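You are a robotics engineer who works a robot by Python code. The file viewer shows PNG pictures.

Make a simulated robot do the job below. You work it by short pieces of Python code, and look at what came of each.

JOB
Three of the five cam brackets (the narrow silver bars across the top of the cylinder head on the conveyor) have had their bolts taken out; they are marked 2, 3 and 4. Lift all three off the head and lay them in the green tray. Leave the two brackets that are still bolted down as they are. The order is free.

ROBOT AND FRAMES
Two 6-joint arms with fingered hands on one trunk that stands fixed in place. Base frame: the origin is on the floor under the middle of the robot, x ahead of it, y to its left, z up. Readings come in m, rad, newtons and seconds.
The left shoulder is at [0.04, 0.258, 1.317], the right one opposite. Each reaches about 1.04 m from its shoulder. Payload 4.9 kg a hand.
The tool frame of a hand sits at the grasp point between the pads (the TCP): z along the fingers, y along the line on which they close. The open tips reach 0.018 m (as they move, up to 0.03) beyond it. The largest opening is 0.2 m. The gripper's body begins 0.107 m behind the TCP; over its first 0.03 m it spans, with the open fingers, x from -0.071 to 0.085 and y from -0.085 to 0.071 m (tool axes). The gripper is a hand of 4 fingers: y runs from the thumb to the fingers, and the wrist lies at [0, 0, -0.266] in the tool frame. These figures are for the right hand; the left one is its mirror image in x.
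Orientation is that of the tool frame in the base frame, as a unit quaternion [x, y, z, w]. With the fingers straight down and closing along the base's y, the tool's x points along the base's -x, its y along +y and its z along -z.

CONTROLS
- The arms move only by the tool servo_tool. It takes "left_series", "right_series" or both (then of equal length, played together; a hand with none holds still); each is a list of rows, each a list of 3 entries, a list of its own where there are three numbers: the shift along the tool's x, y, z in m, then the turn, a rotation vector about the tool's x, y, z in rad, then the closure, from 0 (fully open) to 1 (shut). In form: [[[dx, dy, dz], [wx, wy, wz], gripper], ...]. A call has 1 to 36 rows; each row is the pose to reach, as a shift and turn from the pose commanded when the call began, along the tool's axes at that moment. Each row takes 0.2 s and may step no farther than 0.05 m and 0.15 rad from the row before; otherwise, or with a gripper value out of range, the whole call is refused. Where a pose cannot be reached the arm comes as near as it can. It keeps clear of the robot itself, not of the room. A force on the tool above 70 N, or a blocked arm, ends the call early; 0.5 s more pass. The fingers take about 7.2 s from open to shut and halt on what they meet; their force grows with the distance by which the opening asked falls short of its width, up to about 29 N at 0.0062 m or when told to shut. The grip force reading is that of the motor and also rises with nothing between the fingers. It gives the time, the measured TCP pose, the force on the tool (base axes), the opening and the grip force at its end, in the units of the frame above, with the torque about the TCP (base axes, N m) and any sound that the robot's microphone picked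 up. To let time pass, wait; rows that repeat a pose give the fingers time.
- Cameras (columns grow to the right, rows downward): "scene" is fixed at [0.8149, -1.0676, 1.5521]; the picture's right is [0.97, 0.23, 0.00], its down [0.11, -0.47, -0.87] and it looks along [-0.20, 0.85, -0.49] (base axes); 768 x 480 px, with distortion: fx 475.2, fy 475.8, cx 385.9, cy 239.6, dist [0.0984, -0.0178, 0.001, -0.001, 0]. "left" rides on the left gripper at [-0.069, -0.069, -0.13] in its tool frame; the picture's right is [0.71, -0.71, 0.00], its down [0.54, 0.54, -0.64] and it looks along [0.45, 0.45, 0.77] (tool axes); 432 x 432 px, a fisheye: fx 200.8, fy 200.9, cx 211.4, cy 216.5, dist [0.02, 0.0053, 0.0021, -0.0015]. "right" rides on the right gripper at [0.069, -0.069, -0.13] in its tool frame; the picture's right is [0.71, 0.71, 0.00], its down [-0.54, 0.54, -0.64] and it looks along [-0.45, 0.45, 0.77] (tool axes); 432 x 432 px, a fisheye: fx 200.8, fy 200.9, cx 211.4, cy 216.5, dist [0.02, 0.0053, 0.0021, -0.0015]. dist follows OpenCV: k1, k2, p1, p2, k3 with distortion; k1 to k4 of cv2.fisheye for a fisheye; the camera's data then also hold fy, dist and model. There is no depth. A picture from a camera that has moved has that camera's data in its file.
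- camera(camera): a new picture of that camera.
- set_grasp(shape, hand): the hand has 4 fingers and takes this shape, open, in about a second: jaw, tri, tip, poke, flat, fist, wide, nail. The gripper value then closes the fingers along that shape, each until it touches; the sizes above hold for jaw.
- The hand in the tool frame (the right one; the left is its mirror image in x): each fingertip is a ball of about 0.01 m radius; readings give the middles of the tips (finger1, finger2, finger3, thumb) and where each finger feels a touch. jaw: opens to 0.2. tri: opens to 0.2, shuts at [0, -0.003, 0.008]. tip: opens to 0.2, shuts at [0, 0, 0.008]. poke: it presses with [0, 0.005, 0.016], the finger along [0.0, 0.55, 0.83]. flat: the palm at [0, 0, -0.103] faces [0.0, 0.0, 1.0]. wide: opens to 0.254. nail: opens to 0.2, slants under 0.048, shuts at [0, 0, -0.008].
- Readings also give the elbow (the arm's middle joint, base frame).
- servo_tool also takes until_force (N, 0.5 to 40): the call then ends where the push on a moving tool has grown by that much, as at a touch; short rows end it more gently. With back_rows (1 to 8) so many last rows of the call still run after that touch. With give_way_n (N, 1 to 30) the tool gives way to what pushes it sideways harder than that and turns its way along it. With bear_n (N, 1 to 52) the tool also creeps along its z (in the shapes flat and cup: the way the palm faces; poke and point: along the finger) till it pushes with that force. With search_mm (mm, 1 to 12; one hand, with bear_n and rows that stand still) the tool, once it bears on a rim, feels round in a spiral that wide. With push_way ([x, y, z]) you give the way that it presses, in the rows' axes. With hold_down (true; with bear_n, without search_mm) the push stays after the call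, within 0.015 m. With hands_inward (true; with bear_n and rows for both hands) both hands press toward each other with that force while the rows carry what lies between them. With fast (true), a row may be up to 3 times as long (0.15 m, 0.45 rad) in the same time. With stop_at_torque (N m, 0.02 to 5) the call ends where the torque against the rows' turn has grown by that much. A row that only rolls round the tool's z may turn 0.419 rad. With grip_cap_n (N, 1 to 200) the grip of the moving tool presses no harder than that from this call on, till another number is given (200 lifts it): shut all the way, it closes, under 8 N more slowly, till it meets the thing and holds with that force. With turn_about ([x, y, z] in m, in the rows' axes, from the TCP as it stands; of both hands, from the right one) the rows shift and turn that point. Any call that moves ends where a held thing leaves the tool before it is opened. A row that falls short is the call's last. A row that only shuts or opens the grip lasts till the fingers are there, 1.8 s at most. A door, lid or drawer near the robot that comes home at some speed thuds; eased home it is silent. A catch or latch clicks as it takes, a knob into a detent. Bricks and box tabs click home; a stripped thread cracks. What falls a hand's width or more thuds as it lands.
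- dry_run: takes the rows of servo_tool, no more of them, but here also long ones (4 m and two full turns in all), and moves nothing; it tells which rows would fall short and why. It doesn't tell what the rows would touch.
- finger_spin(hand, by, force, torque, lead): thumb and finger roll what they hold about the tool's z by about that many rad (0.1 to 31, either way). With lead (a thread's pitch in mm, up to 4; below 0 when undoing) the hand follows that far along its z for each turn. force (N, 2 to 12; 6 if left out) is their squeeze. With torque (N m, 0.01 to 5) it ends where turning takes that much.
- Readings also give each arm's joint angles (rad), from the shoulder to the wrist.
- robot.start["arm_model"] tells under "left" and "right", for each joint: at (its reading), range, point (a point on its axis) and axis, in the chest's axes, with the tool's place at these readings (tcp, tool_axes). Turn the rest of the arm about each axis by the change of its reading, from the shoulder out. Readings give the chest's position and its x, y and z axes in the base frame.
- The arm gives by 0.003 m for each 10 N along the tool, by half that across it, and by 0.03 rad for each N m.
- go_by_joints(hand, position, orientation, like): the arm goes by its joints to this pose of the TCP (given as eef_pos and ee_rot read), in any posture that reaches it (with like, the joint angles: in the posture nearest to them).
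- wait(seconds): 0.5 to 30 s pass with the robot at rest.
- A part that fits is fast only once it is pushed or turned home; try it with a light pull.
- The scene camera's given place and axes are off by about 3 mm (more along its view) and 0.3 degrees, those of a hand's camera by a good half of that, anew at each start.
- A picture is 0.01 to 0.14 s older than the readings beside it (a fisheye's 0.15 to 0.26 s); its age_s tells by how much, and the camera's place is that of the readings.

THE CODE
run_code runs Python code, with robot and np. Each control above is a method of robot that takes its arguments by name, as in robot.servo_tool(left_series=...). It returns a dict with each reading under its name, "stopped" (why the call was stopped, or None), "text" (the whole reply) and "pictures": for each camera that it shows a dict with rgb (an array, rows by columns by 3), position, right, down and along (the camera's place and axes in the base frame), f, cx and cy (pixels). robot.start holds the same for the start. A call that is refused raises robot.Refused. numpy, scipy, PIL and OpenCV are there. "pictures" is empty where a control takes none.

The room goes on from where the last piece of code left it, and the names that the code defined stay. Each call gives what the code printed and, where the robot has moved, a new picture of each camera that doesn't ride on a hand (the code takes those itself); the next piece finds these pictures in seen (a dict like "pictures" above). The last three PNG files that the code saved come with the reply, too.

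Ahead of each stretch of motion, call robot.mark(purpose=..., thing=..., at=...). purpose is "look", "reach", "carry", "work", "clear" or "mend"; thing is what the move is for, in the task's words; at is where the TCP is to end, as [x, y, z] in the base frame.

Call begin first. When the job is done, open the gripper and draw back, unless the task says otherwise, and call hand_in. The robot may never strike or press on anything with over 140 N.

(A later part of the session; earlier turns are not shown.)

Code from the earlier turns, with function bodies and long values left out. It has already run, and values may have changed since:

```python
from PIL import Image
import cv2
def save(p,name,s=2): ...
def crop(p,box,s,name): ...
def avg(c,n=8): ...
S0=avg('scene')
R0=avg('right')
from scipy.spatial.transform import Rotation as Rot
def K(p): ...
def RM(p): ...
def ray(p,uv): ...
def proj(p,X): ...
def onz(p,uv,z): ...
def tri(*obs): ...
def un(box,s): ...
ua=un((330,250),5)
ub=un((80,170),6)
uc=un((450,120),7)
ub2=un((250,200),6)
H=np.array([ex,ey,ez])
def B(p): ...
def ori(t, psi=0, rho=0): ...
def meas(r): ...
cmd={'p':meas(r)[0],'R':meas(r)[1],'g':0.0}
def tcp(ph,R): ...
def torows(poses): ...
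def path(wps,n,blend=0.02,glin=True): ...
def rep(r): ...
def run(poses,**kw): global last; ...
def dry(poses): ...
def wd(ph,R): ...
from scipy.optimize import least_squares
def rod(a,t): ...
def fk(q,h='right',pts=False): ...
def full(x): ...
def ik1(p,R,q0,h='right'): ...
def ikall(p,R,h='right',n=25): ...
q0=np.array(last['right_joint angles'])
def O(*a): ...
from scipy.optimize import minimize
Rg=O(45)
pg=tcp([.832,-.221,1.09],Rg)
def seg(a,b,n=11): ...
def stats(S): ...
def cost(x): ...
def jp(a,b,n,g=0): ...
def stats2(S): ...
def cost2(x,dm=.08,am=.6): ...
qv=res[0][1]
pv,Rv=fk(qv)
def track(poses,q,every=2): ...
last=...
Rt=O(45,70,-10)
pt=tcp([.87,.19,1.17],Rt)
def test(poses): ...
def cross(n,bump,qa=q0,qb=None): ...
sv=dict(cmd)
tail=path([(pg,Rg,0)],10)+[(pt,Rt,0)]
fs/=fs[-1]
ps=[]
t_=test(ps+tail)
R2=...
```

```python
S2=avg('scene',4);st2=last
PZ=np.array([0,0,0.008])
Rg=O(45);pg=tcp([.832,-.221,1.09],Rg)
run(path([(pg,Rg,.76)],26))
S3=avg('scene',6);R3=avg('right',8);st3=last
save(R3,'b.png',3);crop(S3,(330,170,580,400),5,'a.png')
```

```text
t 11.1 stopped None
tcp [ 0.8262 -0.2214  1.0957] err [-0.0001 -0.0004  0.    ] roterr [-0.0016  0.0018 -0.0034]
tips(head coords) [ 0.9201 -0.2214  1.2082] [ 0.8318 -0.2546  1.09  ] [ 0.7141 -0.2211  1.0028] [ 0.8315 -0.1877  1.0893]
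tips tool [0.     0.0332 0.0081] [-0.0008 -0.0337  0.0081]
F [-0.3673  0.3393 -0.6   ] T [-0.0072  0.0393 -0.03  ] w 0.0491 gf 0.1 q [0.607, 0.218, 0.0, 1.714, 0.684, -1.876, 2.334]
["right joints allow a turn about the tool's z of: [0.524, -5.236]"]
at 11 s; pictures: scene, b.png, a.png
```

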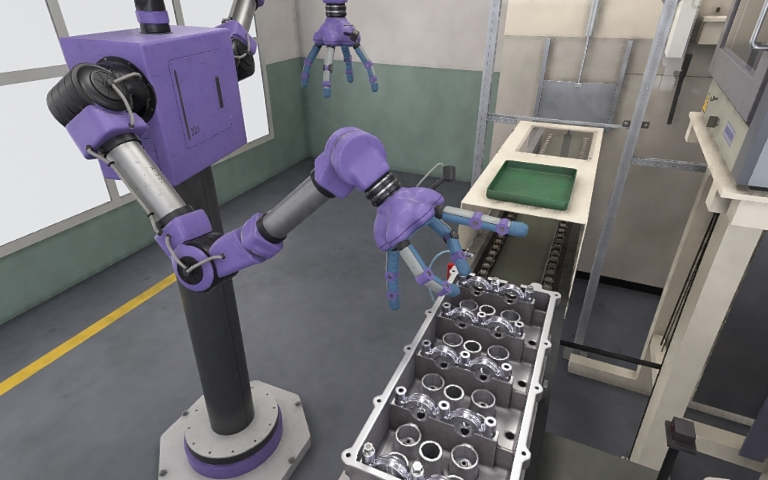

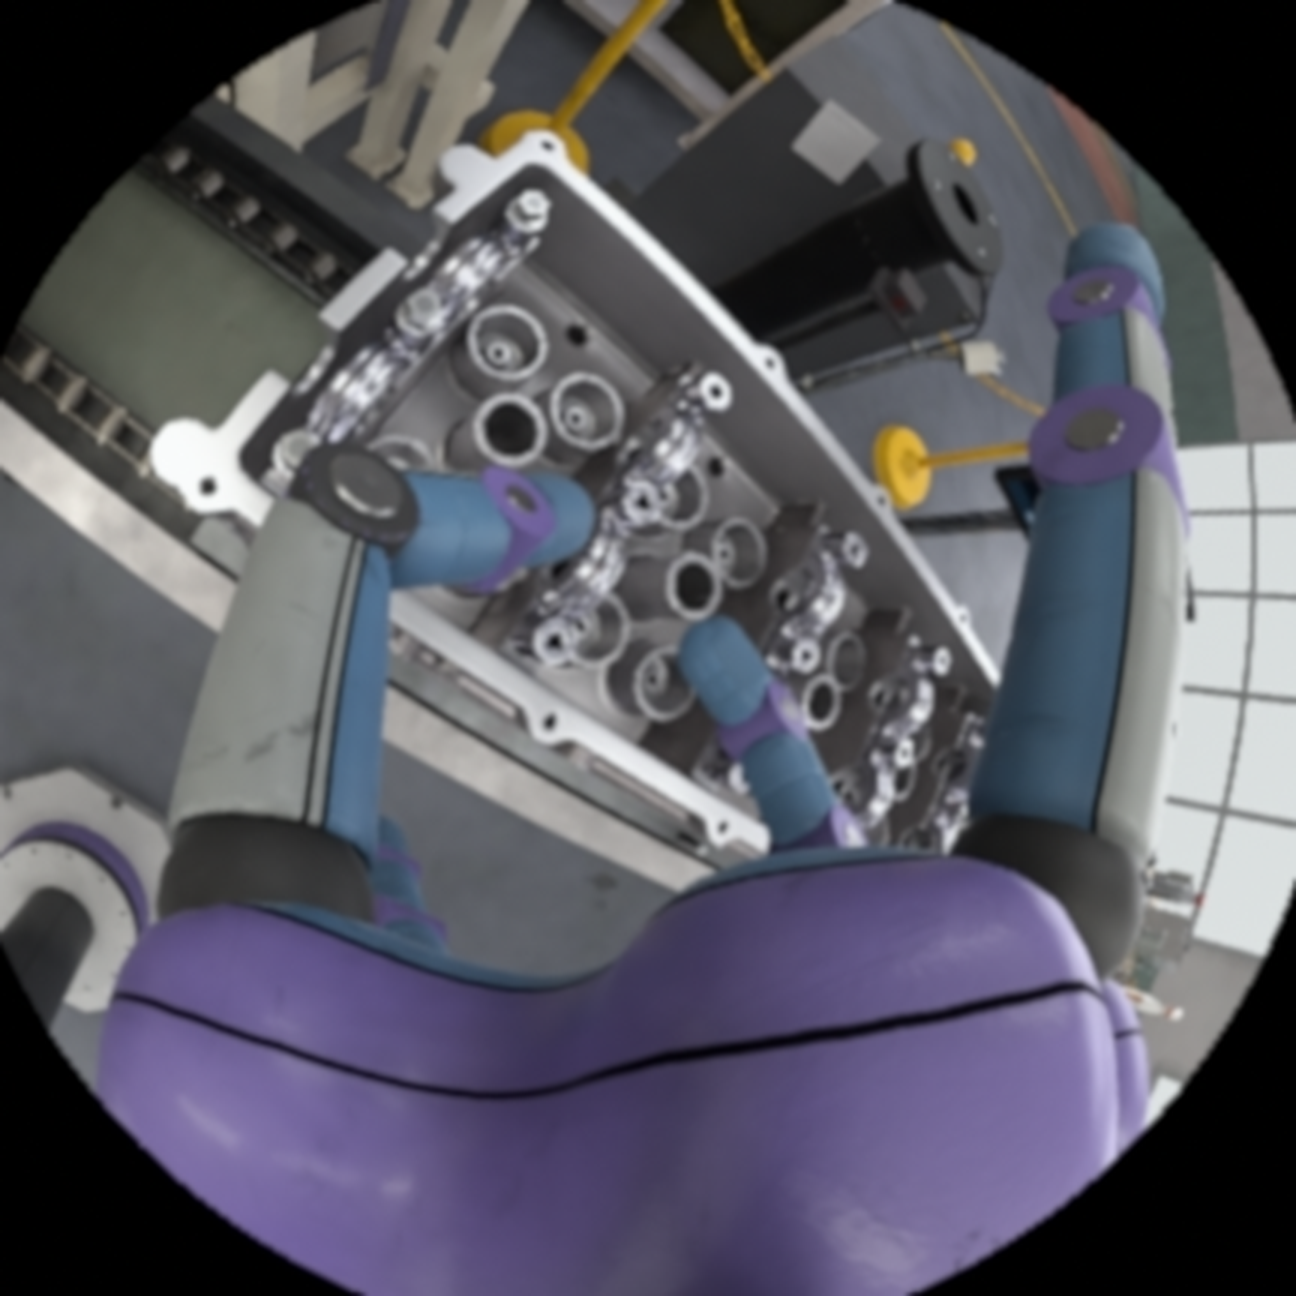

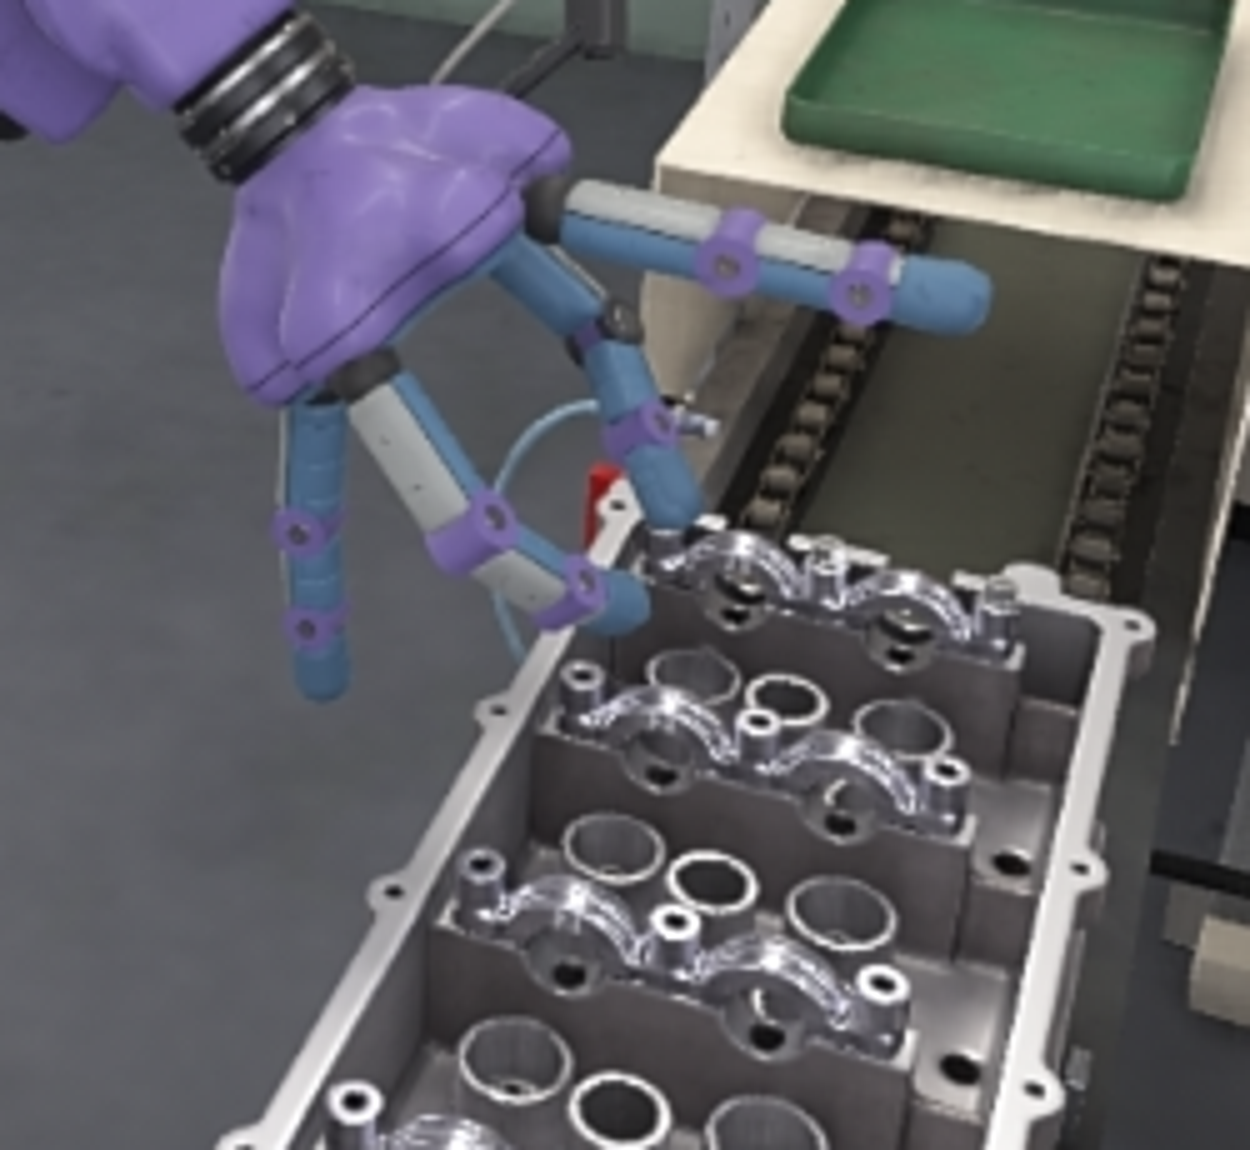

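```python
u3=un((0,0),3)
pairs={'f0':((581,275),(552,641)),'f1':((759,321),(643,501)),'f2':((945,370),(715,391)),'m1':((675,521),(805,655)),'m2':((883,583),(854,549)),'n1':((569,775),(906,752)),'n2':((802,857),(941,660)),
'e0':((617,105),(208,485)),'e1':((497,311),(549,721)),'e2':((393,491),(722,827)),'E0':((1132,225),(547,146)),'E1':((1080,469),(770,362)),'E2':((1035,690),(881,499)),'E3':((968,1017),(963,617)),'plug1':((786,299),(510,429)),'plug2':((712,482),(693,584))}
for k,(a,b) in pairs.items():
    X,e=tri((S0,ua(*a)),(R3,u3(*b)));print(k,H@X,round(e[0],4))
from PIL import ImageDraw
def over(p,box,s,name,balls=(),lines=()):
    im=Image.fromarray(p['rgb']).crop(box); im=im.resize((im.width*s,im.height*s),Image.BICUBIC);d=ImageDraw.Draw(im)
    T=lambda X:[tuple(v) for v in ((proj(p,X)-box[:2]+.5)*s-.5)]
    for c,rr in balls:
        v=c-p['position'];v/=np.linalg.norm(v);a=np.cross(v,[0.1,0.2,1]);a/=np.linalg.norm(a);b=np.cross(v,a)
        d.line(T([c+rr*(a*np.cos(t)+b*np.sin(t)) for t in np.linspace(0,2*np.pi,40)]),fill=(255,0,0))
    for L in lines:
        L=np.array(L);L=np.concatenate([np.linspace(a,b,6) for a,b in zip(L,L[1:])]);d.line(T(L),fill=(255,60,0))
    im.save(name)
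def tips(r): p,R=meas(r);return [p+R@np.array(f) for f in r['right_fingertips']]
over(S3,(370,200,540,330),7,'a.png',[(t,.01) for t in tips(st3)])
over(R3,(130,110,290,270),8,'b.png',[(t,.01) for t in tips(st3)])
over(S2,(290,150,430,295),7,'c.png',[(t,.01) for t in tips(st2)])
```

```text
f0 [ 0.8166 -0.2276  1.0358] 0.0038
f1 [ 0.8808 -0.2275  1.0371] 0.004
f2 [ 0.9433 -0.2267  1.0372] 0.004
m1 [ 0.8809 -0.3366  1.0366] 0.0035
m2 [ 0.9441 -0.3355  1.0365] 0.0035
n1 [ 0.882  -0.4453  1.0373] 0.0043
n2 [ 0.9449 -0.4436  1.036 ] 0.004
e0 [ 0.7922 -0.0991  1.0262] 0.0041
e1 [ 0.7925 -0.2475  1.0255] 0.0039
e2 [ 0.7928 -0.3508  1.0264] 0.0036
E0 [ 0.9888 -0.1003  1.0284] 0.0034
E1 [ 0.9904 -0.2453  1.0269] 0.004
E2 [ 0.9912 -0.3479  1.0262] 0.0039
E3 [ 0.9916 -0.4646  1.0261] 0.004
plug1 [ 0.8802 -0.1734  1.0089] 0.0039
plug2 [ 0.8811 -0.2812  1.0078] 0.0042
at 11 s; pictures: a.png, b.png, c.png
```

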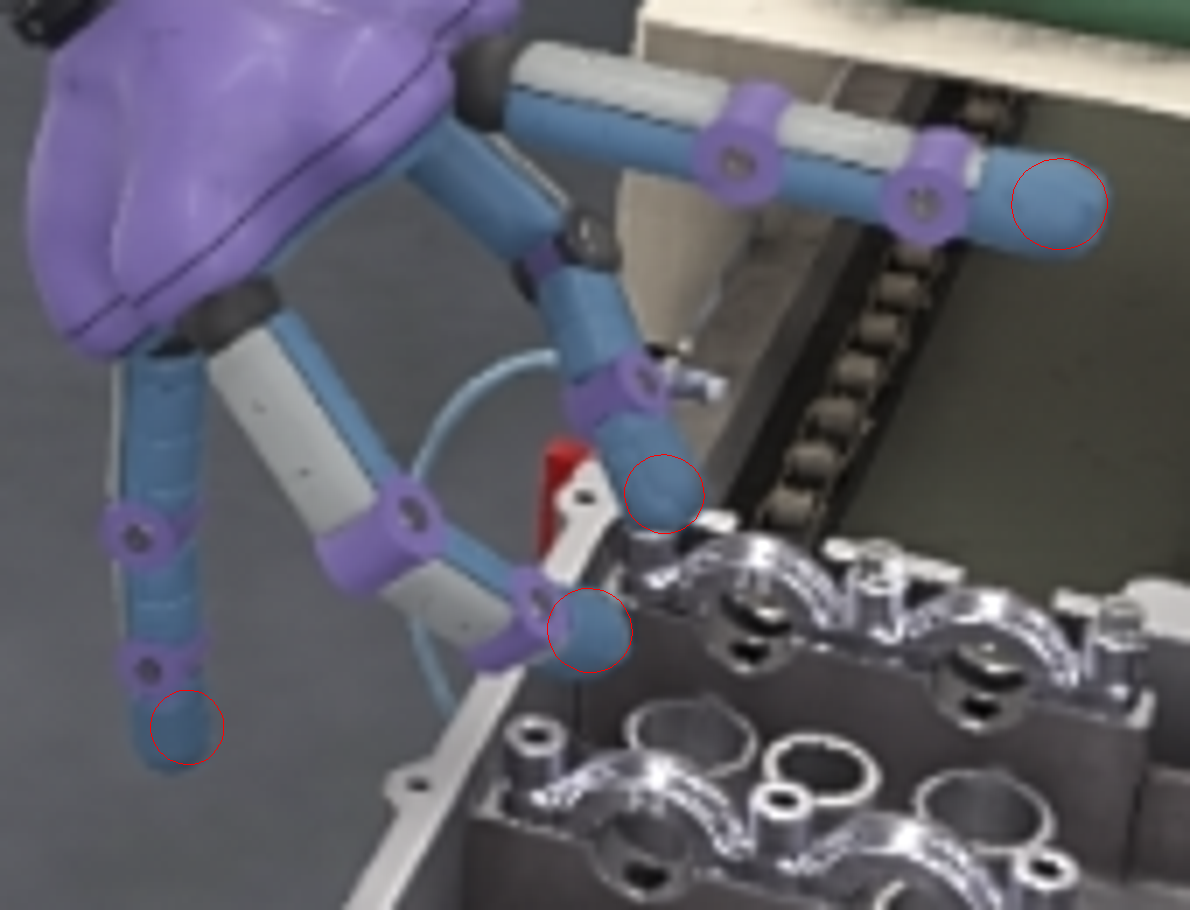

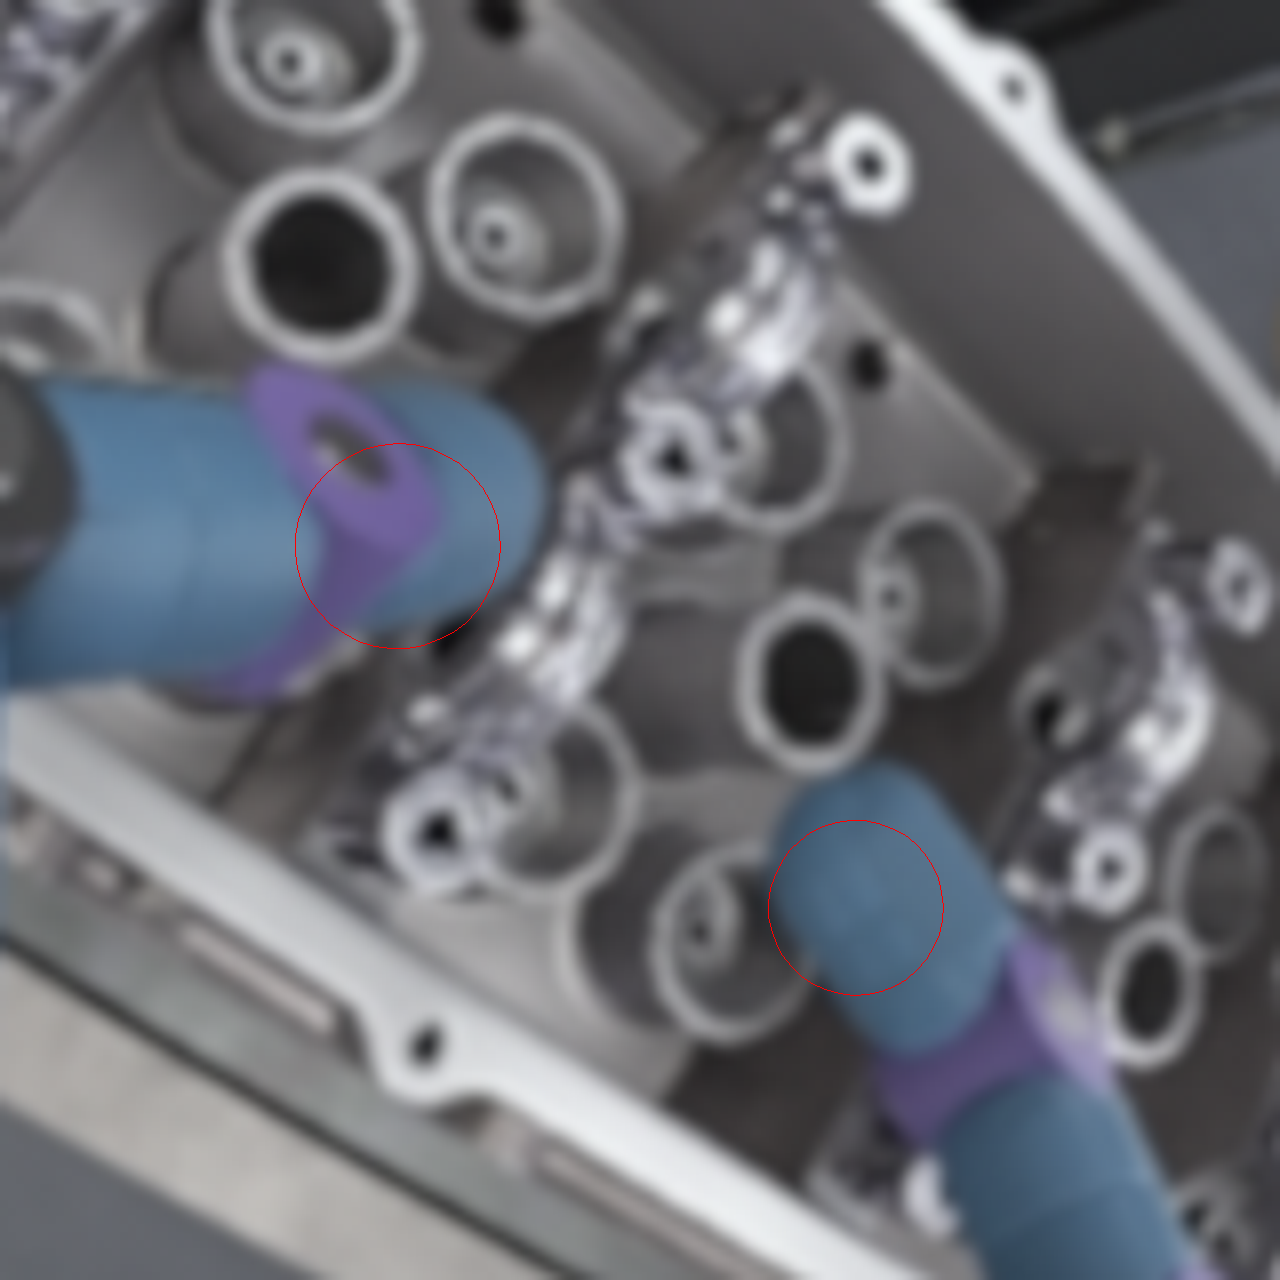

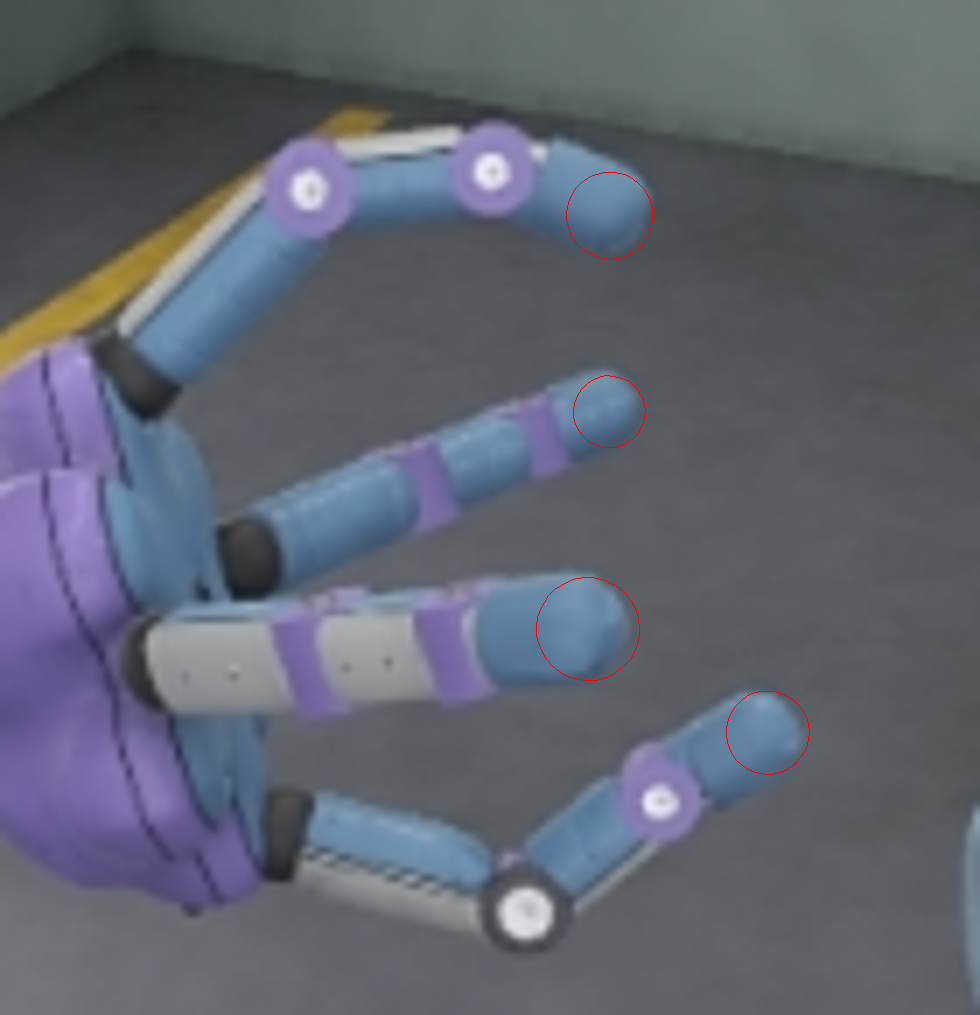

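```python
st0=robot.start
def adjS(p,x):
    q=dict(p);M=Rot.from_rotvec(x[3:6]).as_matrix()@RM(p);q.update(position=np.array(p['position'])+x[:3],right=M[:,0],down=M[:,1],along=M[:,2]);return q
def adjH(p,x):
    q=dict(p);M0=RM(p);M=M0@Rot.from_rotvec(x[3:6]).as_matrix();q.update(position=np.array(p['position'])+M0@x[:3],right=M[:,0],down=M[:,1],along=M[:,2]);return q
uA=un((370,200),7);uB=un((130,110),8);uC=un((290,150),7);uD=un((80,20),5);u2=un((0,0),2)
known=[(S3,tips(st3)[0],uA(1053,203),1),(S3,tips(st3)[2],uA(172,728),.7),(S3,tips(st3)[3],uA(657,490),1),(S3,tips(st3)[1],uA(582,635),1),
(S2,tips(st2)[1],uC(602,206),1),(S2,tips(st2)[0],uC(602,408),1),(S2,tips(st2)[2],uC(575,626),1),(S2,tips(st2)[3],uC(760,734),1),
(R3,tips(st3)[3],uB(420,502),1),(R3,tips(st3)[1],uB(870,867),1),
(R2,tips(st2)[0],u2(752,175),1.5),(R2,tips(st2)[1],u2(519,471),1.2),(R2,tips(st2)[3],u2(304,291),1.5),(R2,tips(st2)[2],u2(254,560),1.5)]
obs={k:[(S0,ua(*a),.4),(R3,u3(*b),.5)] for k,(a,b) in pairs.items()}
for k,b in {'f0':(437,830),'f1':(674,458),'f2':(868,165),'m1':(1108,868),'m2':(1240,585),'e1':(427,1045),'E1':(1014,87),'plug1':(320,265),'plug2':(810,682)}.items(): obs[k][1]=(R3,uB(*b),.4)
obs['e1'].append((R0,ub(507,515),1));obs['e2'].append((R0,ub(305,432),1))
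def BA():
    keys=list(obs);X0=np.array([tri(*[(p,uv) for p,uv,s in obs[k]])[0] for k in keys])
    def f(x):
        cache={}
        def A(p):
            if id(p) not in cache: cache[id(p)]=adjH(p,x[6:12]) if p['model']=='fisheye' else adjS(p,x[:6])
            return cache[id(p)]
        r=[x[:12]/np.array([.003,.004,.003]+[.005]*3+[.002]*3+[.0035]*3)]
        for p,X,uv,s in known: r.append((proj(A(p),X)[0]-uv)/s)
        for k,X in zip(keys,x[12:].reshape(-1,3)):
            for p,uv,s in obs[k]: r.append((proj(A(p),X)[0]-uv)/s)
        return np.concatenate(r)
    s=least_squares(f,np.r_[np.zeros(12),X0.ravel()],x_scale=.001)
    print(s.x[:6],s.x[6:12],np.sqrt(np.mean(s.fun**2)));print(s.fun[12:12+2*len(known)].round(1))
    return s.x[:6],s.x[6:12],{k:H@X for k,X in zip(keys,s.x[12:].reshape(-1,3))}
xs,xh,PT=BA()
for k,v in PT.items(): print(k,v)
C=lambda p: adjH(p,xh) if p['model']=='fisheye' else adjS(p,xs)
```

```text
[-0.0001  0.0014 -0.0012  0.001  -0.005  -0.0006] [-0.0013  0.0041  0.0007 -0.0016 -0.0004  0.0004] 0.40537231252569184
[-0.4  0.4  0.6 -0.3 -0.5  0.6 -0.5 -0.6 -0.2  0.9 -0.3  0.2  0.3  0.
 -0.5 -0.4 -1.1 -0.1 -0.2  0.3  0.8  1.  -0.1 -0.7  0.4 -0.6  0.1 -0. ]
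f0 [ 0.8161 -0.2282  1.0363]
f1 [ 0.8801 -0.2279  1.0364]
f2 [ 0.9431 -0.2276  1.0365]
m1 [ 0.8799 -0.3369  1.0365]
m2 [ 0.9435 -0.3365  1.0365]
n1 [ 0.8807 -0.445   1.0371]
n2 [ 0.9438 -0.4439  1.0359]
e0 [ 0.7918 -0.0996  1.0262]
e1 [ 0.7918 -0.2477  1.0263]
e2 [ 0.792  -0.3502  1.0267]
E0 [ 0.9895 -0.0999  1.0266]
E1 [ 0.9902 -0.2463  1.0262]
E2 [ 0.9906 -0.3489  1.026 ]
E3 [ 0.9905 -0.4651  1.0261]
plug1 [ 0.8797 -0.1737  1.0081]
plug2 [ 0.8801 -0.282   1.0079]
at 11 s; pictures: none, as the robot has not moved
```

```python
def rect(p,o,a,b,ra,rb,res=0.000125,grid=0.01):
    A=np.arange(ra[0],ra[1],res);Bv=np.arange(rb[1],rb[0],-res);aa,bb=np.meshgrid(A,Bv)
    X=(np.array(o)+aa[...,None]*np.array(a)+bb[...,None]*np.array(b)).reshape(-1,3)@H
    uv=proj(p,X).reshape(len(Bv),len(A),2).astype(np.float32)
    im=Image.fromarray(cv2.remap(p['rgb'],uv[...,0],uv[...,1],cv2.INTER_CUBIC));d=ImageDraw.Draw(im)
    for x in np.arange(np.ceil(ra[0]/grid)*grid,ra[1],grid):
        d.text(((x-ra[0])/res,0),'%.2f'%x,fill=(255,255,0))
        for y in np.arange(np.ceil(rb[0]/grid)*grid,rb[1],grid):
            u,v=(x-ra[0])/res,(rb[1]-y)/res;d.ellipse((u-1.5,v-1.5,u+1.5,v+1.5),fill=(255,0,0));d.text((0,v),'%.2f'%y,fill=(255,255,0))
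    return im
def stack(ims,name):
    W=Image.new('RGB',(max(i.width for i in ims),sum(i.height for i in ims)));y=0
    for i in ims: W.paste(i,(0,y));y+=i.height
    W.save(name)
YB=[-.228,-.3368,-.4452]
stack([rect(C(S0),[0,y-.009,0],[1,0,0],[0,0,1],(.79,.96),(.99,1.05)) for y in YB[1:]],'a.png')
stack([rect(C(R3),[0,y+.009,0],[1,0,0],[0,0,1],(.79,.96),(.99,1.05)) for y in YB[:2]],'b.png')
stack([rect(C(R3),[0,0,z],[1,0,0],[0,1,0],(.78,.96),(-.26,-.195)) for z in (1.034,1.026)],'c.png')
```

```text
at 11 s; pictures: a.png, b.png, c.png
```

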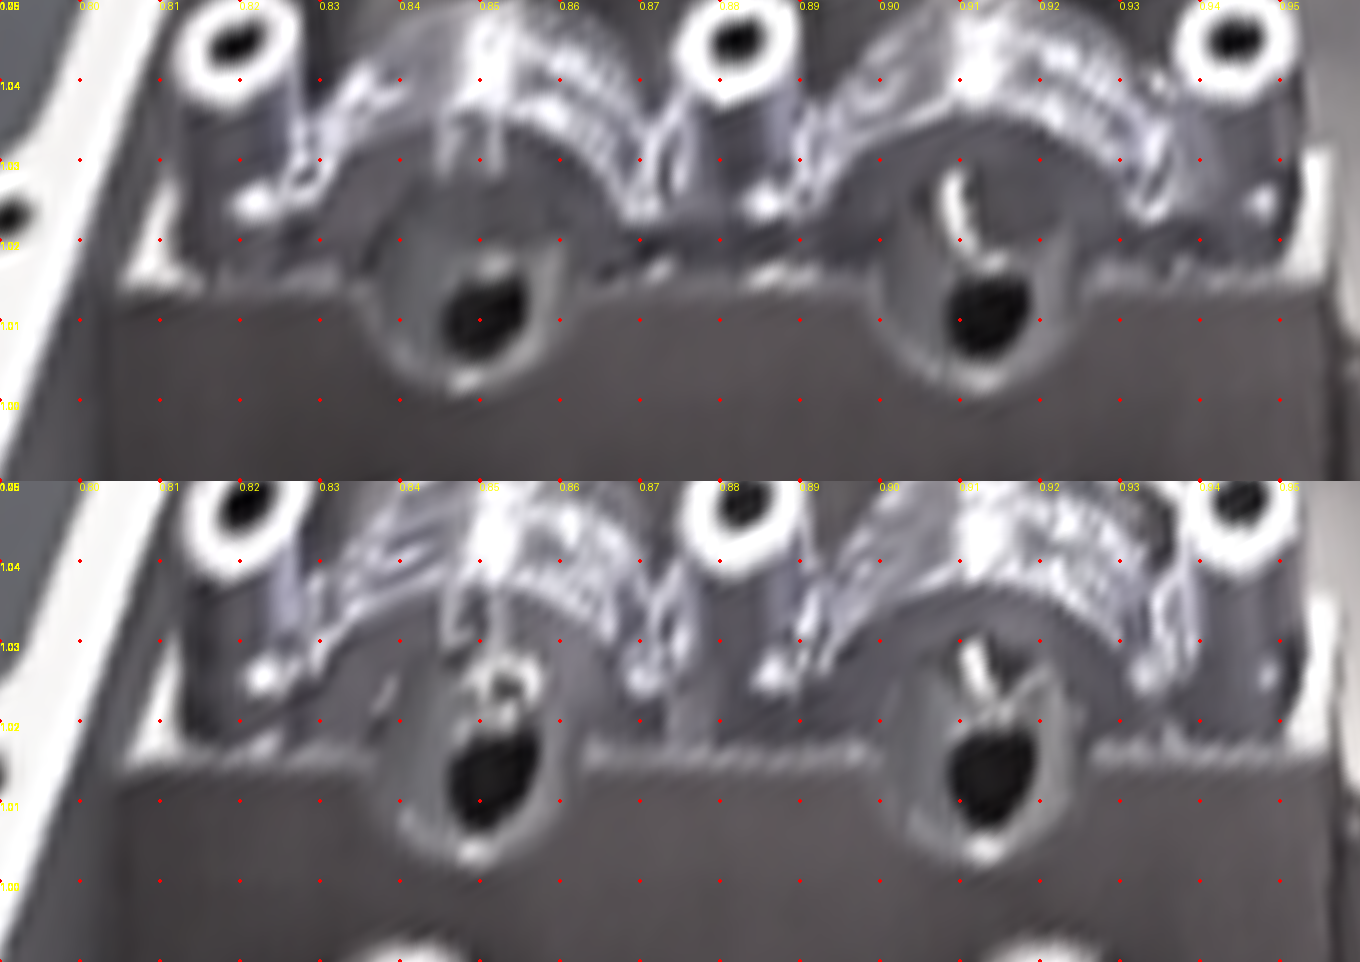

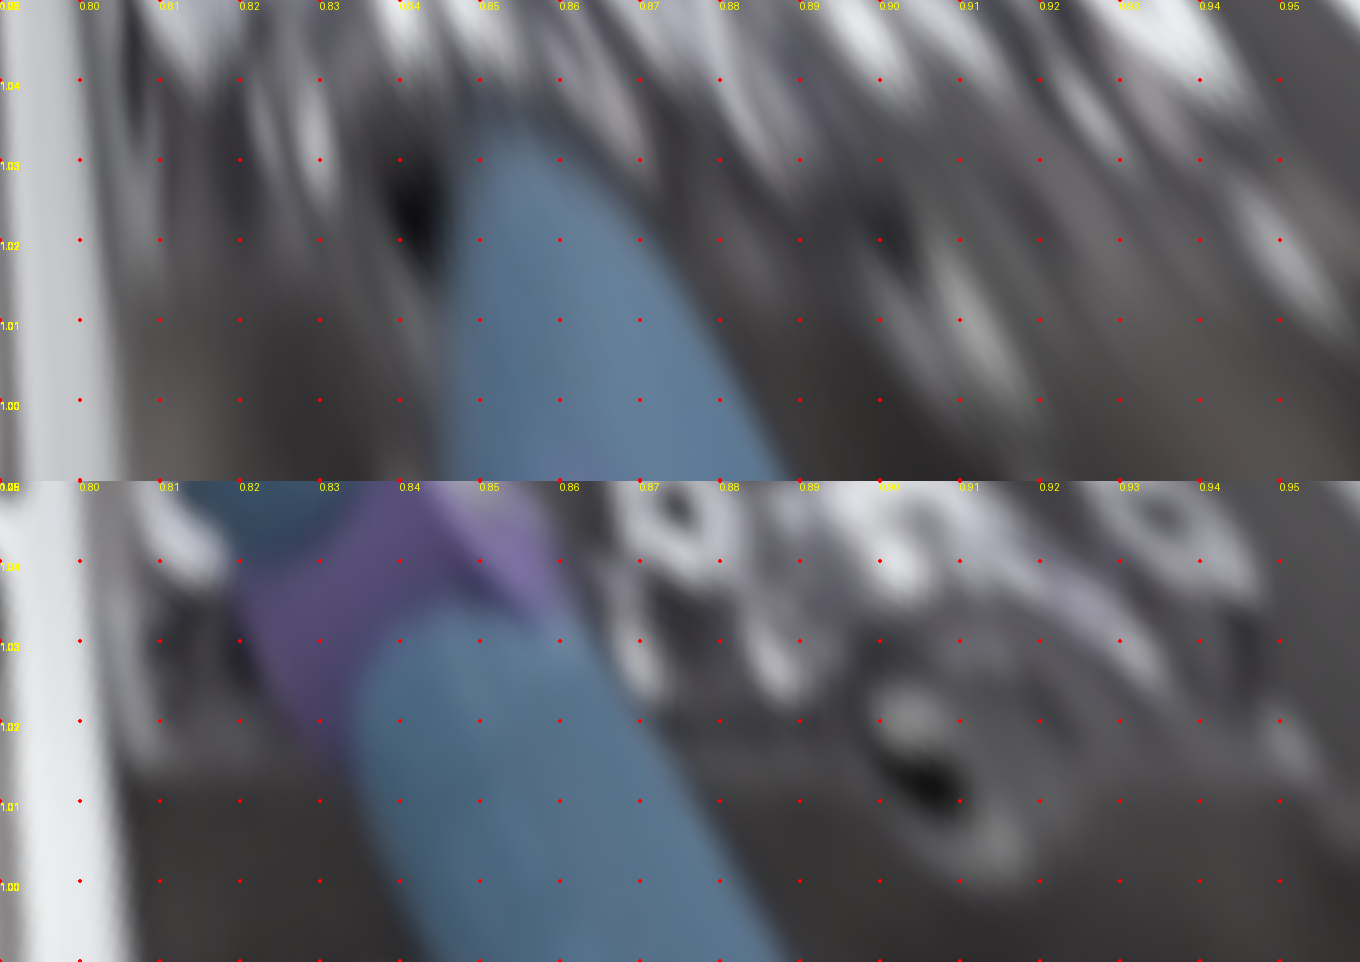

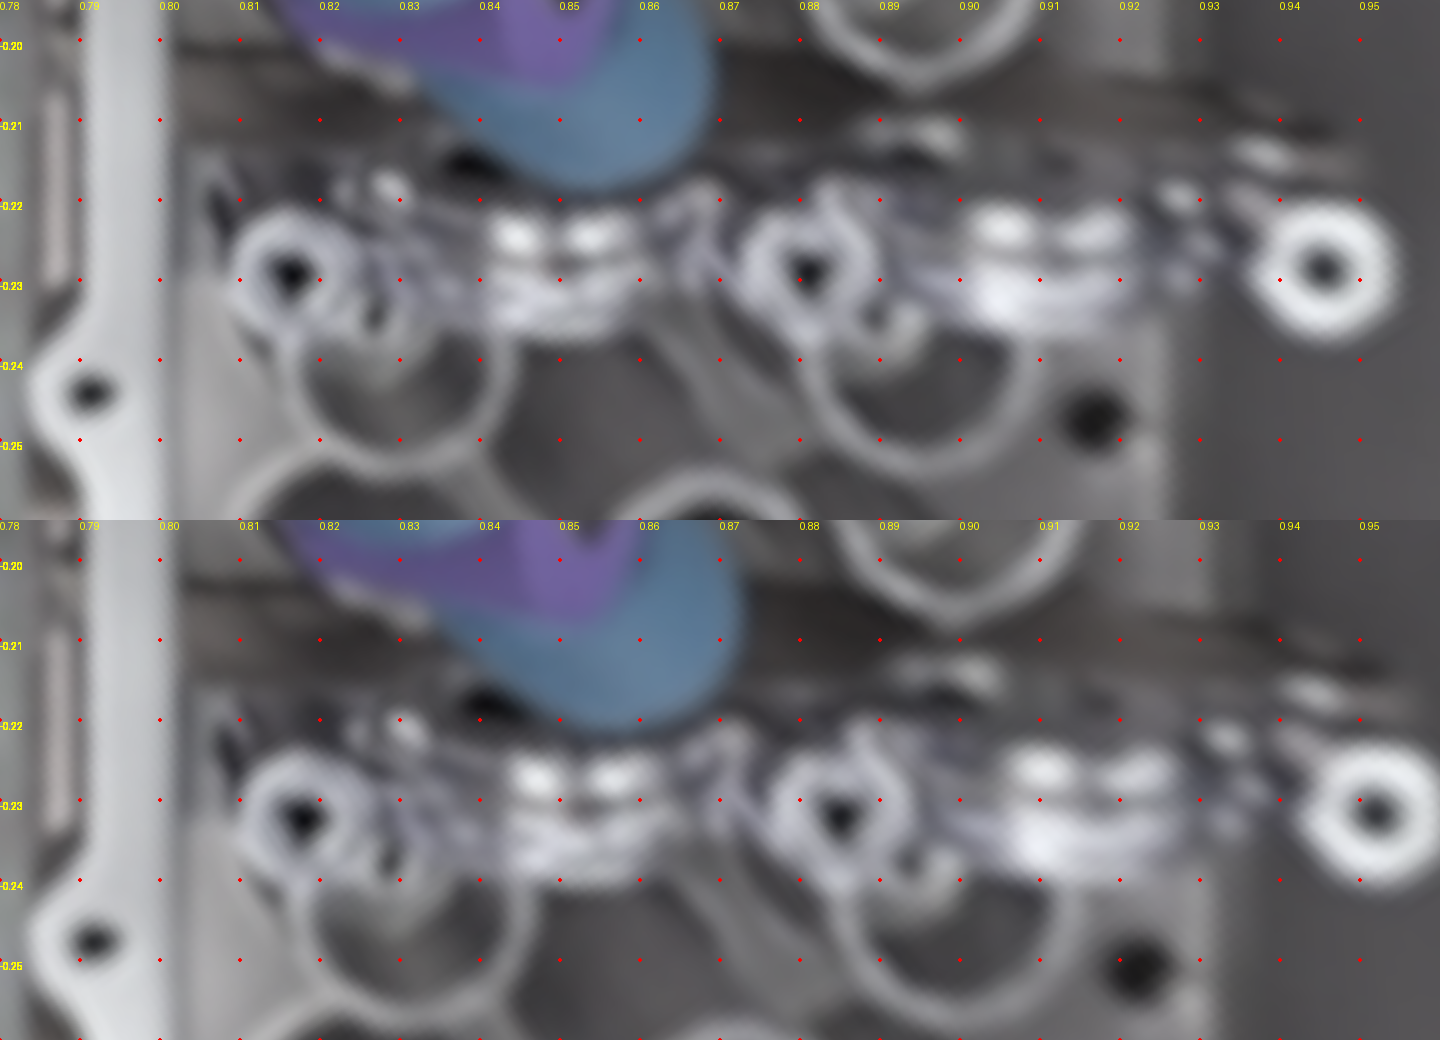

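```python
def intool(p,st,uv,ax,val):
    o,d=ray(C(p),uv);P_,R_=meas(st);o=R_.T@(o-P_);d=R_.T@d;return o+d*(val-o[ax])/d[ax]
print('open .109');
for n,a in [('f2 base',(135,380)),('f2 k',(309,190)),('f2 d',(491,171)),('f2 tip',(602,206)),('th k',(528,913)),('th d',(659,801)),('th tip',(760,734))]:
    print(n,intool(S2,st2,uC(*a),0,0 if n[-3:] in('tip','ase') else -.013))
print('open .049')
for n,a in [('f2 k',(415,514)),('f2 d',(541,607)),('th k',(593,236)),('th d',(647,379))]:
    print(n,intool(S3,st3,uA(*a),0,.013))
P_,R_=meas(st3)
for a,b in [((593,236),(360,487)),((647,379),(520,499)),((541,607),(790,710)),((415,514),(848,831))]:
    X,e=tri((C(S3),uA(*a)),(C(R3),u3(*b)));print(R_.T@(X-P_),e[0])
for n,a in [('f1 k',(738,160)),('f1 d',(925,203)),('f3 k',(137,537)),('f3 d',(149,669))]: print(n,intool(S3,st3,uA(*a),1,.013))
for n,a in [('f1 base',(480,85)),('f3 base',(165,345))]: print(n,intool(S3,st3,uA(*a),1,0))
o1,d1=ray(C(S0),uc(80,578))
for q in [(140,490),(122,410),(103,330)]:
    o2,d2=ray(C(R0),ub2(*q))
    t=np.linalg.solve(np.array([d1[:2],-d2[:2]]).T,(o2-o1)[:2]); print(H@(o1+t[0]*d1))
```

```text
open .109
f2 base [ 0.      0.0561 -0.1075]
f2 k [-0.013   0.0878 -0.0538]
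f2 d [-0.013   0.0807 -0.0128]
f2 tip [0.     0.0652 0.0087]
th k [-0.013  -0.09   -0.0544]
th d [-0.013  -0.0721 -0.0168]
th tip [ 0.     -0.0662  0.0101]
open .049
f2 k [ 0.013   0.0726 -0.0471]
f2 d [ 0.013   0.0578 -0.0091]
th k [ 0.013  -0.0697 -0.0493]
th d [ 0.013  -0.0446 -0.0157]
[ 0.0112 -0.0727 -0.0488] 0.00011736294502097524
[ 0.0112 -0.0464 -0.0156] 0.0007143852739310116
[ 0.01    0.0536 -0.0079] 0.00013709290714786015
[ 0.011   0.0689 -0.0457] 0.0007351036077695406
f1 k [ 0.1012  0.013  -0.0626]
f1 d [ 0.1296  0.013  -0.0318]
f3 k [-0.1017  0.013  -0.0656]
f3 d [-0.1277  0.013  -0.034 ]
f1 base [ 0.0551  0.     -0.1084]
f3 base [-0.0643  0.     -0.1008]
[0.7334 0.1496 1.0636]
[0.7334 0.1496 1.0636]
[0.7335 0.1493 1.0637]
at 11 s; pictures: none, as the robot has not moved
```

```python
zc=1.0636
for a in [(80,578),(950,728),(495,5),(1078,58),(262,545),(812,632),(405,332),(860,398)]: print(a,H@onz(C(S0),uc(*a),zc))
print([H@onz(C(S0),uc(*a),zc+.022) for a in [(258,487),(395,278),(893,343),(832,577)]])
SH=fk(q0,pts=True)[2][1];SHh=H@SH
q4s=np.linspace(.04,1.8,60);Ws=np.array([fk([1,-.375,0,a,0,0,0],pts=True)[2][5]-SH for a in q4s]);Ds=np.linalg.norm(Ws,axis=1);print(np.c_[q4s,Ds,Ws[:,1]][:24:3])
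ENV=dict(x0=.786,x1=.970,y0=.205,y1=.435,zf=1.066,zr=1.086,cx=.733,cy=.149,zc=1.0636)
def Rh(t,psi,rho):
    t,psi,rho=np.radians([t,psi,rho]);c,s=np.cos,np.sin
    Rb=np.array([[c(psi),-s(psi),0],[s(psi),c(psi),0],[0,0,1]])@np.array([[1,0,0],[0,c(rho),-s(rho)],[0,s(rho),c(rho)]])
    return Rb,Rb@np.array([[c(t),0,-s(t)],[0,1,0],[s(t),0,c(t)]])@np.diag([1.,-1,-1])
def chain(pts,rads,n=5):
    return np.concatenate([np.linspace(np.r_[a,ra],np.r_[b,rb],n) for a,b,ra,rb in zip(pts,pts[1:],rads,rads[1:])])
HS=np.concatenate([chain([(0,.055,-.107),(0,.063,-.043),(0,.043,-.006),(0,.0215,.008)],[.012,.013,.012,.010]),chain([(0,-.055,-.107),(0,-.065,-.047),(0,-.036,-.015),(0,-.0215,.008)],[.012,.013,.012,.010]),
 chain([(-.057,0,-.107),(-.101,0,-.064),(-.128,0,-.033),(-.144,0,-.012)],[.013,.013,.012,.011]),np.array([[.055*np.cos(a),.055*np.sin(a),-.122,.018] for a in np.arange(8)*np.pi/4])])
def sdbox(P,lo,hi):
    d=np.maximum(lo-P,P-hi);return np.linalg.norm(np.maximum(d,0),axis=1)+np.minimum(d.max(1),0)
AP,HP=.0295,.0135
def place(v,prev,E=ENV):
    x,y,t,psi,rho,h=v;Rb,Rt_=Rh(t,psi,rho)
    cor=np.array([[a,b,c] for a in(-AP+.002,.141-AP) for b in(-.008,.008) for c in(-HP,.022-HP)])@Rb.T
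    P=np.array([x,y,E['zf']+h-cor[:,2].min()]);cor=cor+P
    S=(HS[:,:3]-PZ)@Rt_.T+P;r=HS[:,3]
    cl={'cover':(sdbox(S[30:],np.array([E['cx'],E['cy'],.8]),np.array([1.02,1,E['zc']]))-r[30:]).min()-.004,
        'wallx':(sdbox(S,np.array([E['x0']-.004,E['y0']-.004,1]),np.array([E['x0'],E['y1'],E['zr']]))-r).min(),
        'wally':(sdbox(S,np.array([E['x0']-.004,E['y0']-.004,1]),np.array([E['x1'],E['y0'],E['zr']]))-r).min(),
        'wallX':(sdbox(S,np.array([E['x1'],E['y0'],1]),np.array([E['x1']+.004,E['y1'],E['zr']]))-r).min(),
        'floor':(S[:30,2]-r[:30]).min()-E['zf']+.005,
        'in':min(cor[:,0].min()-E['x0'],E['x1']-cor[:,0].max(),cor[:,1].min()-E['y0'])-.002}
    for i,(c,Rp) in enumerate(prev):
        lo,hi=np.array([-AP,-.008,0]),np.array([.143-AP,.008,.022])
        line=np.concatenate([np.linspace(cor[k],cor[k+4],12) for k in range(4)]);line[:,2]=E['zf']+.011
        cl['b%d'%i]=min((sdbox((S-c)@Rp,lo,hi)-r).min(),sdbox((line-c)@Rp,lo,hi).min()-.004)
    W=H.T@(P-.274*Rt_[:,2])-SH;D=np.linalg.norm(W)
    reach=min(.763-D,np.interp(-D,-Ds[8:],Ws[8:,1])-W[1])
    c=P+Rb@[0,0,-HP];c[2]=E['zf']
    return cl,reach,(c,Rh(0,psi,0)[0]),P
SC=np.array([.01,.01,5,5,5,.005])
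def tot(z,show=False,prev0=(),E=ENV):
    prev=list(prev0);J=0
    for v in z.reshape(-1,6)*SC:
        cl,re,b,P=place(v,prev,E);prev.append(b)
        J+=(v[4]/20)**2+(v[5]/.005)**2+.1*((v[2]-38)/10)**2+sum((max(0,.005-c)/.001)**2 for c in cl.values())+(max(0,-re)/.0005)**2
        if show: print(v.round(3),{k:round(float(c),4) for k,c in cl.items()},round(re,4))
    return J
bd=np.array([(.79,.96),(.21,.42),(0,52),(-10,100),(-35,35),(0,.015)])/SC[:,None]
for z0 in ([[.9,.24,48,70,-20,0],[.86,.25,42,70,-10,0],[.83,.25,40,75,0,0]],[[.82,.34,35,20,28,0],[.82,.29,30,20,20,0],[.82,.25,30,15,10,0]],[[.82,.33,38,30,25,0],[.82,.28,30,30,15,0],[.86,.24,45,45,0,0]],[[.83,.3,38,55,10,0],[.84,.26,38,55,0,0],[.88,.24,45,55,0,0]],[[.82,.25,30,15,10,0],[.82,.29,30,20,20,0],[.82,.34,35,20,28,0]],[[.83,.25,40,75,0,0],[.86,.25,42,70,-10,0],[.9,.24,48,70,-20,0]]):
    s=minimize(tot,(np.array(z0)/SC).ravel(),bounds=np.tile(bd,(3,1)),method='L-BFGS-B',options={'maxiter':120,'maxfun':5000});print(s.fun);tot(s.x,True)
```

```text
(80, 578) [0.7334 0.1497 1.0636]
(950, 728) [1.0156 0.1507 1.0636]
(495, 5) [0.7299 0.958  1.0636]
(1078, 58) [1.0158 0.9647 1.0636]
(262, 545) [0.7847 0.2036 1.0636]
(812, 632) [0.969  0.2072 1.0636]
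(405, 332) [0.7874 0.4398 1.0636]
(860, 398) [0.9629 0.4361 1.0636]
[array([0.781 , 0.2028, 1.0856]), array([0.7803, 0.4403, 1.0856]), array([0.9701, 0.4409, 1.0856]), array([0.9715, 0.204 , 1.0856])]
[[0.04   0.7722 0.2828]
 [0.1295 0.7736 0.2827]
 [0.219  0.7736 0.2815]
 [0.3085 0.7719 0.2792]
 [0.398  0.7688 0.2757]
 [0.4875 0.7641 0.2711]
 [0.5769 0.7578 0.2654]
 [0.6664 0.7501 0.2587]]
6.342948479433078
[  0.915   0.242  50.091  70.967 -24.284   0.003] {'cover': 0.0069, 'wallx': 0.0293, 'wally': 0.005, 'wallX': 0.0233, 'floor': 0.0049, 'in': 0.0049} -0.0
[  0.879   0.249  34.706  78.424 -24.176   0.004] {'cover': 0.0092, 'wallx': 0.0049, 'wally': 0.0195, 'wallX': 0.0531, 'floor': 0.0061, 'in': 0.0126, 'b0': 0.0048} -0.0
[ 0.834  0.249 29.741 66.887 -9.844  0.007] {'cover': 0.005, 'wallx': 0.0048, 'wally': 0.0179, 'wallX': 0.0913, 'floor': 0.0125, 'in': 0.0126, 'b0': 0.0284, 'b1': 0.0049} -0.0
252.3476710690468
[ 0.824  0.324 35.899 29.193 30.444  0.008] {'cover': 0.0092, 'wallx': 0.022, 'wally': 0.023, 'wallX': 0.1206, 'floor': 0.0047, 'in': 0.0049} -0.0001
[ 0.83   0.288 31.898 27.316 21.377  0.005] {'cover': 0.0049, 'wallx': 0.0229, 'wally': 0.0049, 'wallX': 0.1146, 'floor': 0.0073, 'in': 0.0115, 'b0': 0.0048} 0.0001
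[ 0.833  0.244 28.356 22.016 17.766  0.001] {'cover': 0.0063, 'wallx': 0.0247, 'wally': -0.0106, 'wallX': 0.1145, 'floor': 0.0049, 'in': 0.0152, 'b0': 0.0392, 'b1': 0.0061} 0.0098
6.383767202865313
[ 0.823  0.323 37.41  32.692 27.906  0.006] {'cover': 0.0049, 'wallx': 0.019, 'wally': 0.0234, 'wallX': 0.1185, 'floor': 0.0048, 'in': 0.0049} -0.0
[ 0.822  0.278 31.202 33.718 16.727  0.004] {'cover': 0.0049, 'wallx': 0.013, 'wally': 0.0049, 'wallX': 0.1171, 'floor': 0.0077, 'in': 0.0048, 'b0': 0.0049} -0.0
[  0.889   0.242  35.889  61.804 -20.391   0.002] {'cover': 0.0047, 'wallx': 0.0135, 'wally': 0.0131, 'wallX': 0.0456, 'floor': 0.0051, 'in': 0.0047, 'b0': 0.035, 'b1': 0.0049} -0.0
11.518200392674105
[ 0.823  0.315 36.04  32.565 25.515  0.004] {'cover': 0.0048, 'wallx': 0.017, 'wally': 0.0191, 'wallX': 0.1185, 'floor': 0.0048, 'in': 0.0048} -0.0
[ 0.828  0.24  28.083 57.451 -4.689  0.006] {'cover': 0.0049, 'wallx': 0.0048, 'wally': 0.0053, 'wallX': 0.099, 'floor': 0.0136, 'in': 0.0049, 'b0': 0.005} -0.0
[  0.895   0.241  46.308  66.022 -12.962   0.012] {'cover': 0.0047, 'wallx': 0.0272, 'wally': 0.0157, 'wallX': 0.0383, 'floor': 0.0174, 'in': 0.0045, 'b0': 0.025, 'b1': 0.0045} -0.0
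1456.5673056621781
[ 0.832  0.243 27.172 23.113 14.402  0.   ] {'cover': 0.0065, 'wallx': 0.0219, 'wally': -0.0107, 'wallX': 0.1145, 'floor': 0.005, 'in': 0.0143} 0.0033
[ 0.83   0.278 30.93  27.098 19.021  0.006] {'cover': 0.005, 'wallx': 0.0232, 'wally': 0.0038, 'wallX': 0.114, 'floor': 0.0091, 'in': 0.0122, 'b0': -0.0157} 0.0004
[ 0.824  0.318 35.016 29.11  28.309  0.004] {'cover': 0.0078, 'wallx': 0.0193, 'wally': 0.0184, 'wallX': 0.12, 'floor': 0.0023, 'in': 0.0054, 'b0': -0.0129, 'b1': -0.0162} -0.0007
57.057074517038046
[ 0.811  0.242 39.14  69.583  8.613  0.015] {'cover': 0.0046, 'wallx': 0.0038, 'wally': 0.0072, 'wallX': 0.1015, 'floor': 0.0213, 'in': 0.0042} -0.0001
[ 0.856  0.242 42.673 70.361 -4.431  0.015] {'cover': 0.0063, 'wallx': 0.0227, 'wally': 0.0148, 'wallX': 0.0692, 'floor': 0.0224, 'in': 0.0064, 'b0': 0.0034} -0.0
[  0.905   0.239  47.728  62.592 -12.583   0.015] {'cover': 0.0037, 'wallx': 0.0354, 'wally': 0.0154, 'wallX': 0.0328, 'floor': 0.0202, 'in': 0.0024, 'b0': 0.0176, 'b1': 0.001} -0.0002
at 11 s; pictures: none, as the robot has not moved
```

```python
for AP,HP in [(.008,.015),(.025,.010),(.036,.0165)]:
  print(AP,HP)
  for z0 in ([[.915,.24,48,70,-20,0],[.875,.25,38,75,-20,0],[.83,.25,30,70,0,0]],[[.82,.32,38,30,25,0],[.82,.28,30,30,15,0],[.88,.24,36,60,-20,0]]):
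    s=minimize(tot,(np.array(z0)/SC).ravel(),bounds=np.tile(bd,(3,1)),method='L-BFGS-B',options={'maxiter':150,'maxfun':5000});print(s.fun);print((s.x.reshape(-1,6)*SC).round(3))
AP,HP=.0295,.0135
```

```text
0.008 0.015
2.569494487038474
[[  0.908   0.236  48.237  71.122 -20.865   0.001]
 [  0.87    0.25   36.389  73.214 -19.924   0.002]
 [  0.834   0.242  35.095  67.889  -2.332   0.002]]
2.110264361491651
[[  0.817   0.306  35.103  36.758  21.082   0.001]
 [  0.816   0.271  29.9    38.058  12.031   0.001]
 [  0.882   0.237  37.117  60.201 -13.425   0.001]]
0.025 0.01
9.641148214497047
[[  0.913   0.237  50.753  69.886 -21.183   0.005]
 [  0.88    0.254  33.188  75.249 -25.475   0.008]
 [  0.833   0.237  30.04   65.213  -5.726   0.008]]
7.331399631985584
[[  0.818   0.323  37.752  35.806  26.156   0.008]
 [  0.817   0.274  30.349  36.926  13.233   0.005]
 [  0.889   0.238  38.144  60.49  -15.697   0.004]]
0.036 0.0165
4.727420842392055
[[  0.914   0.249  44.172  74.042 -30.229   0.002]
 [  0.877   0.249  37.868  78.086 -21.54    0.001]
 [  0.833   0.249  29.411  66.071  -9.4     0.004]]
8.118800796818299
[[  0.83    0.322  36.163  27.243  30.817   0.006]
 [  0.829   0.285  31.787  28.405  20.428   0.003]
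 [  0.91    0.249  37.549  68.626 -30.73    0.003]]
at 11 s; pictures: none, as the robot has not moved
```

```python
Rg=O(38);pg=tcp([.8378,-.228,1.0283],Rg)
robot.mark(purpose='reach',thing='loose cam bracket nearest the tray',at=pg.tolist())
run(path([(pg,Rg,.85)],9))
S4=avg('scene',6);R4=avg('right',8);st4=last
over(C(S4),(400,270,540,370),9,'a.png',[(t,.01) for t in tips(st4)])
over(C(R4),(130,90,310,270),7,'b.png',[(t,.01) for t in tips(st4)]+[(B(PT[k]),.003) for k in PT])
```

```text
t 13.4 stopped None
tcp [ 0.832  -0.2282  1.0338] err [-0.0009 -0.0002 -0.0008] roterr [-0.0009 -0.0058  0.001 ]
tips(head coords) [ 0.9377 -0.2279  1.1306] [ 0.8346 -0.2416  1.0318] [ 0.7176 -0.2283  0.9532] [ 0.8334 -0.2103  1.0311]
tips tool [0.0008 0.0134 0.0032] [-0.0005 -0.0179  0.003 ]
F [-0.0803 -0.1164 -0.2   ] T [-0.0313  0.0044  0.    ] w 0.0307 gf 11.3 q [0.607, 0.22, 0.0, 1.59, 0.7, -1.864, 2.314]
['right_touch: [-, [-0.0001, 0.0063, 0.0028], -, [-0.0001, -0.01, 0.0043]]', "right joints allow a turn about the tool's z of: [0.698, -5.236]"]
at 13 s; pictures: scene, a.png, b.png
```

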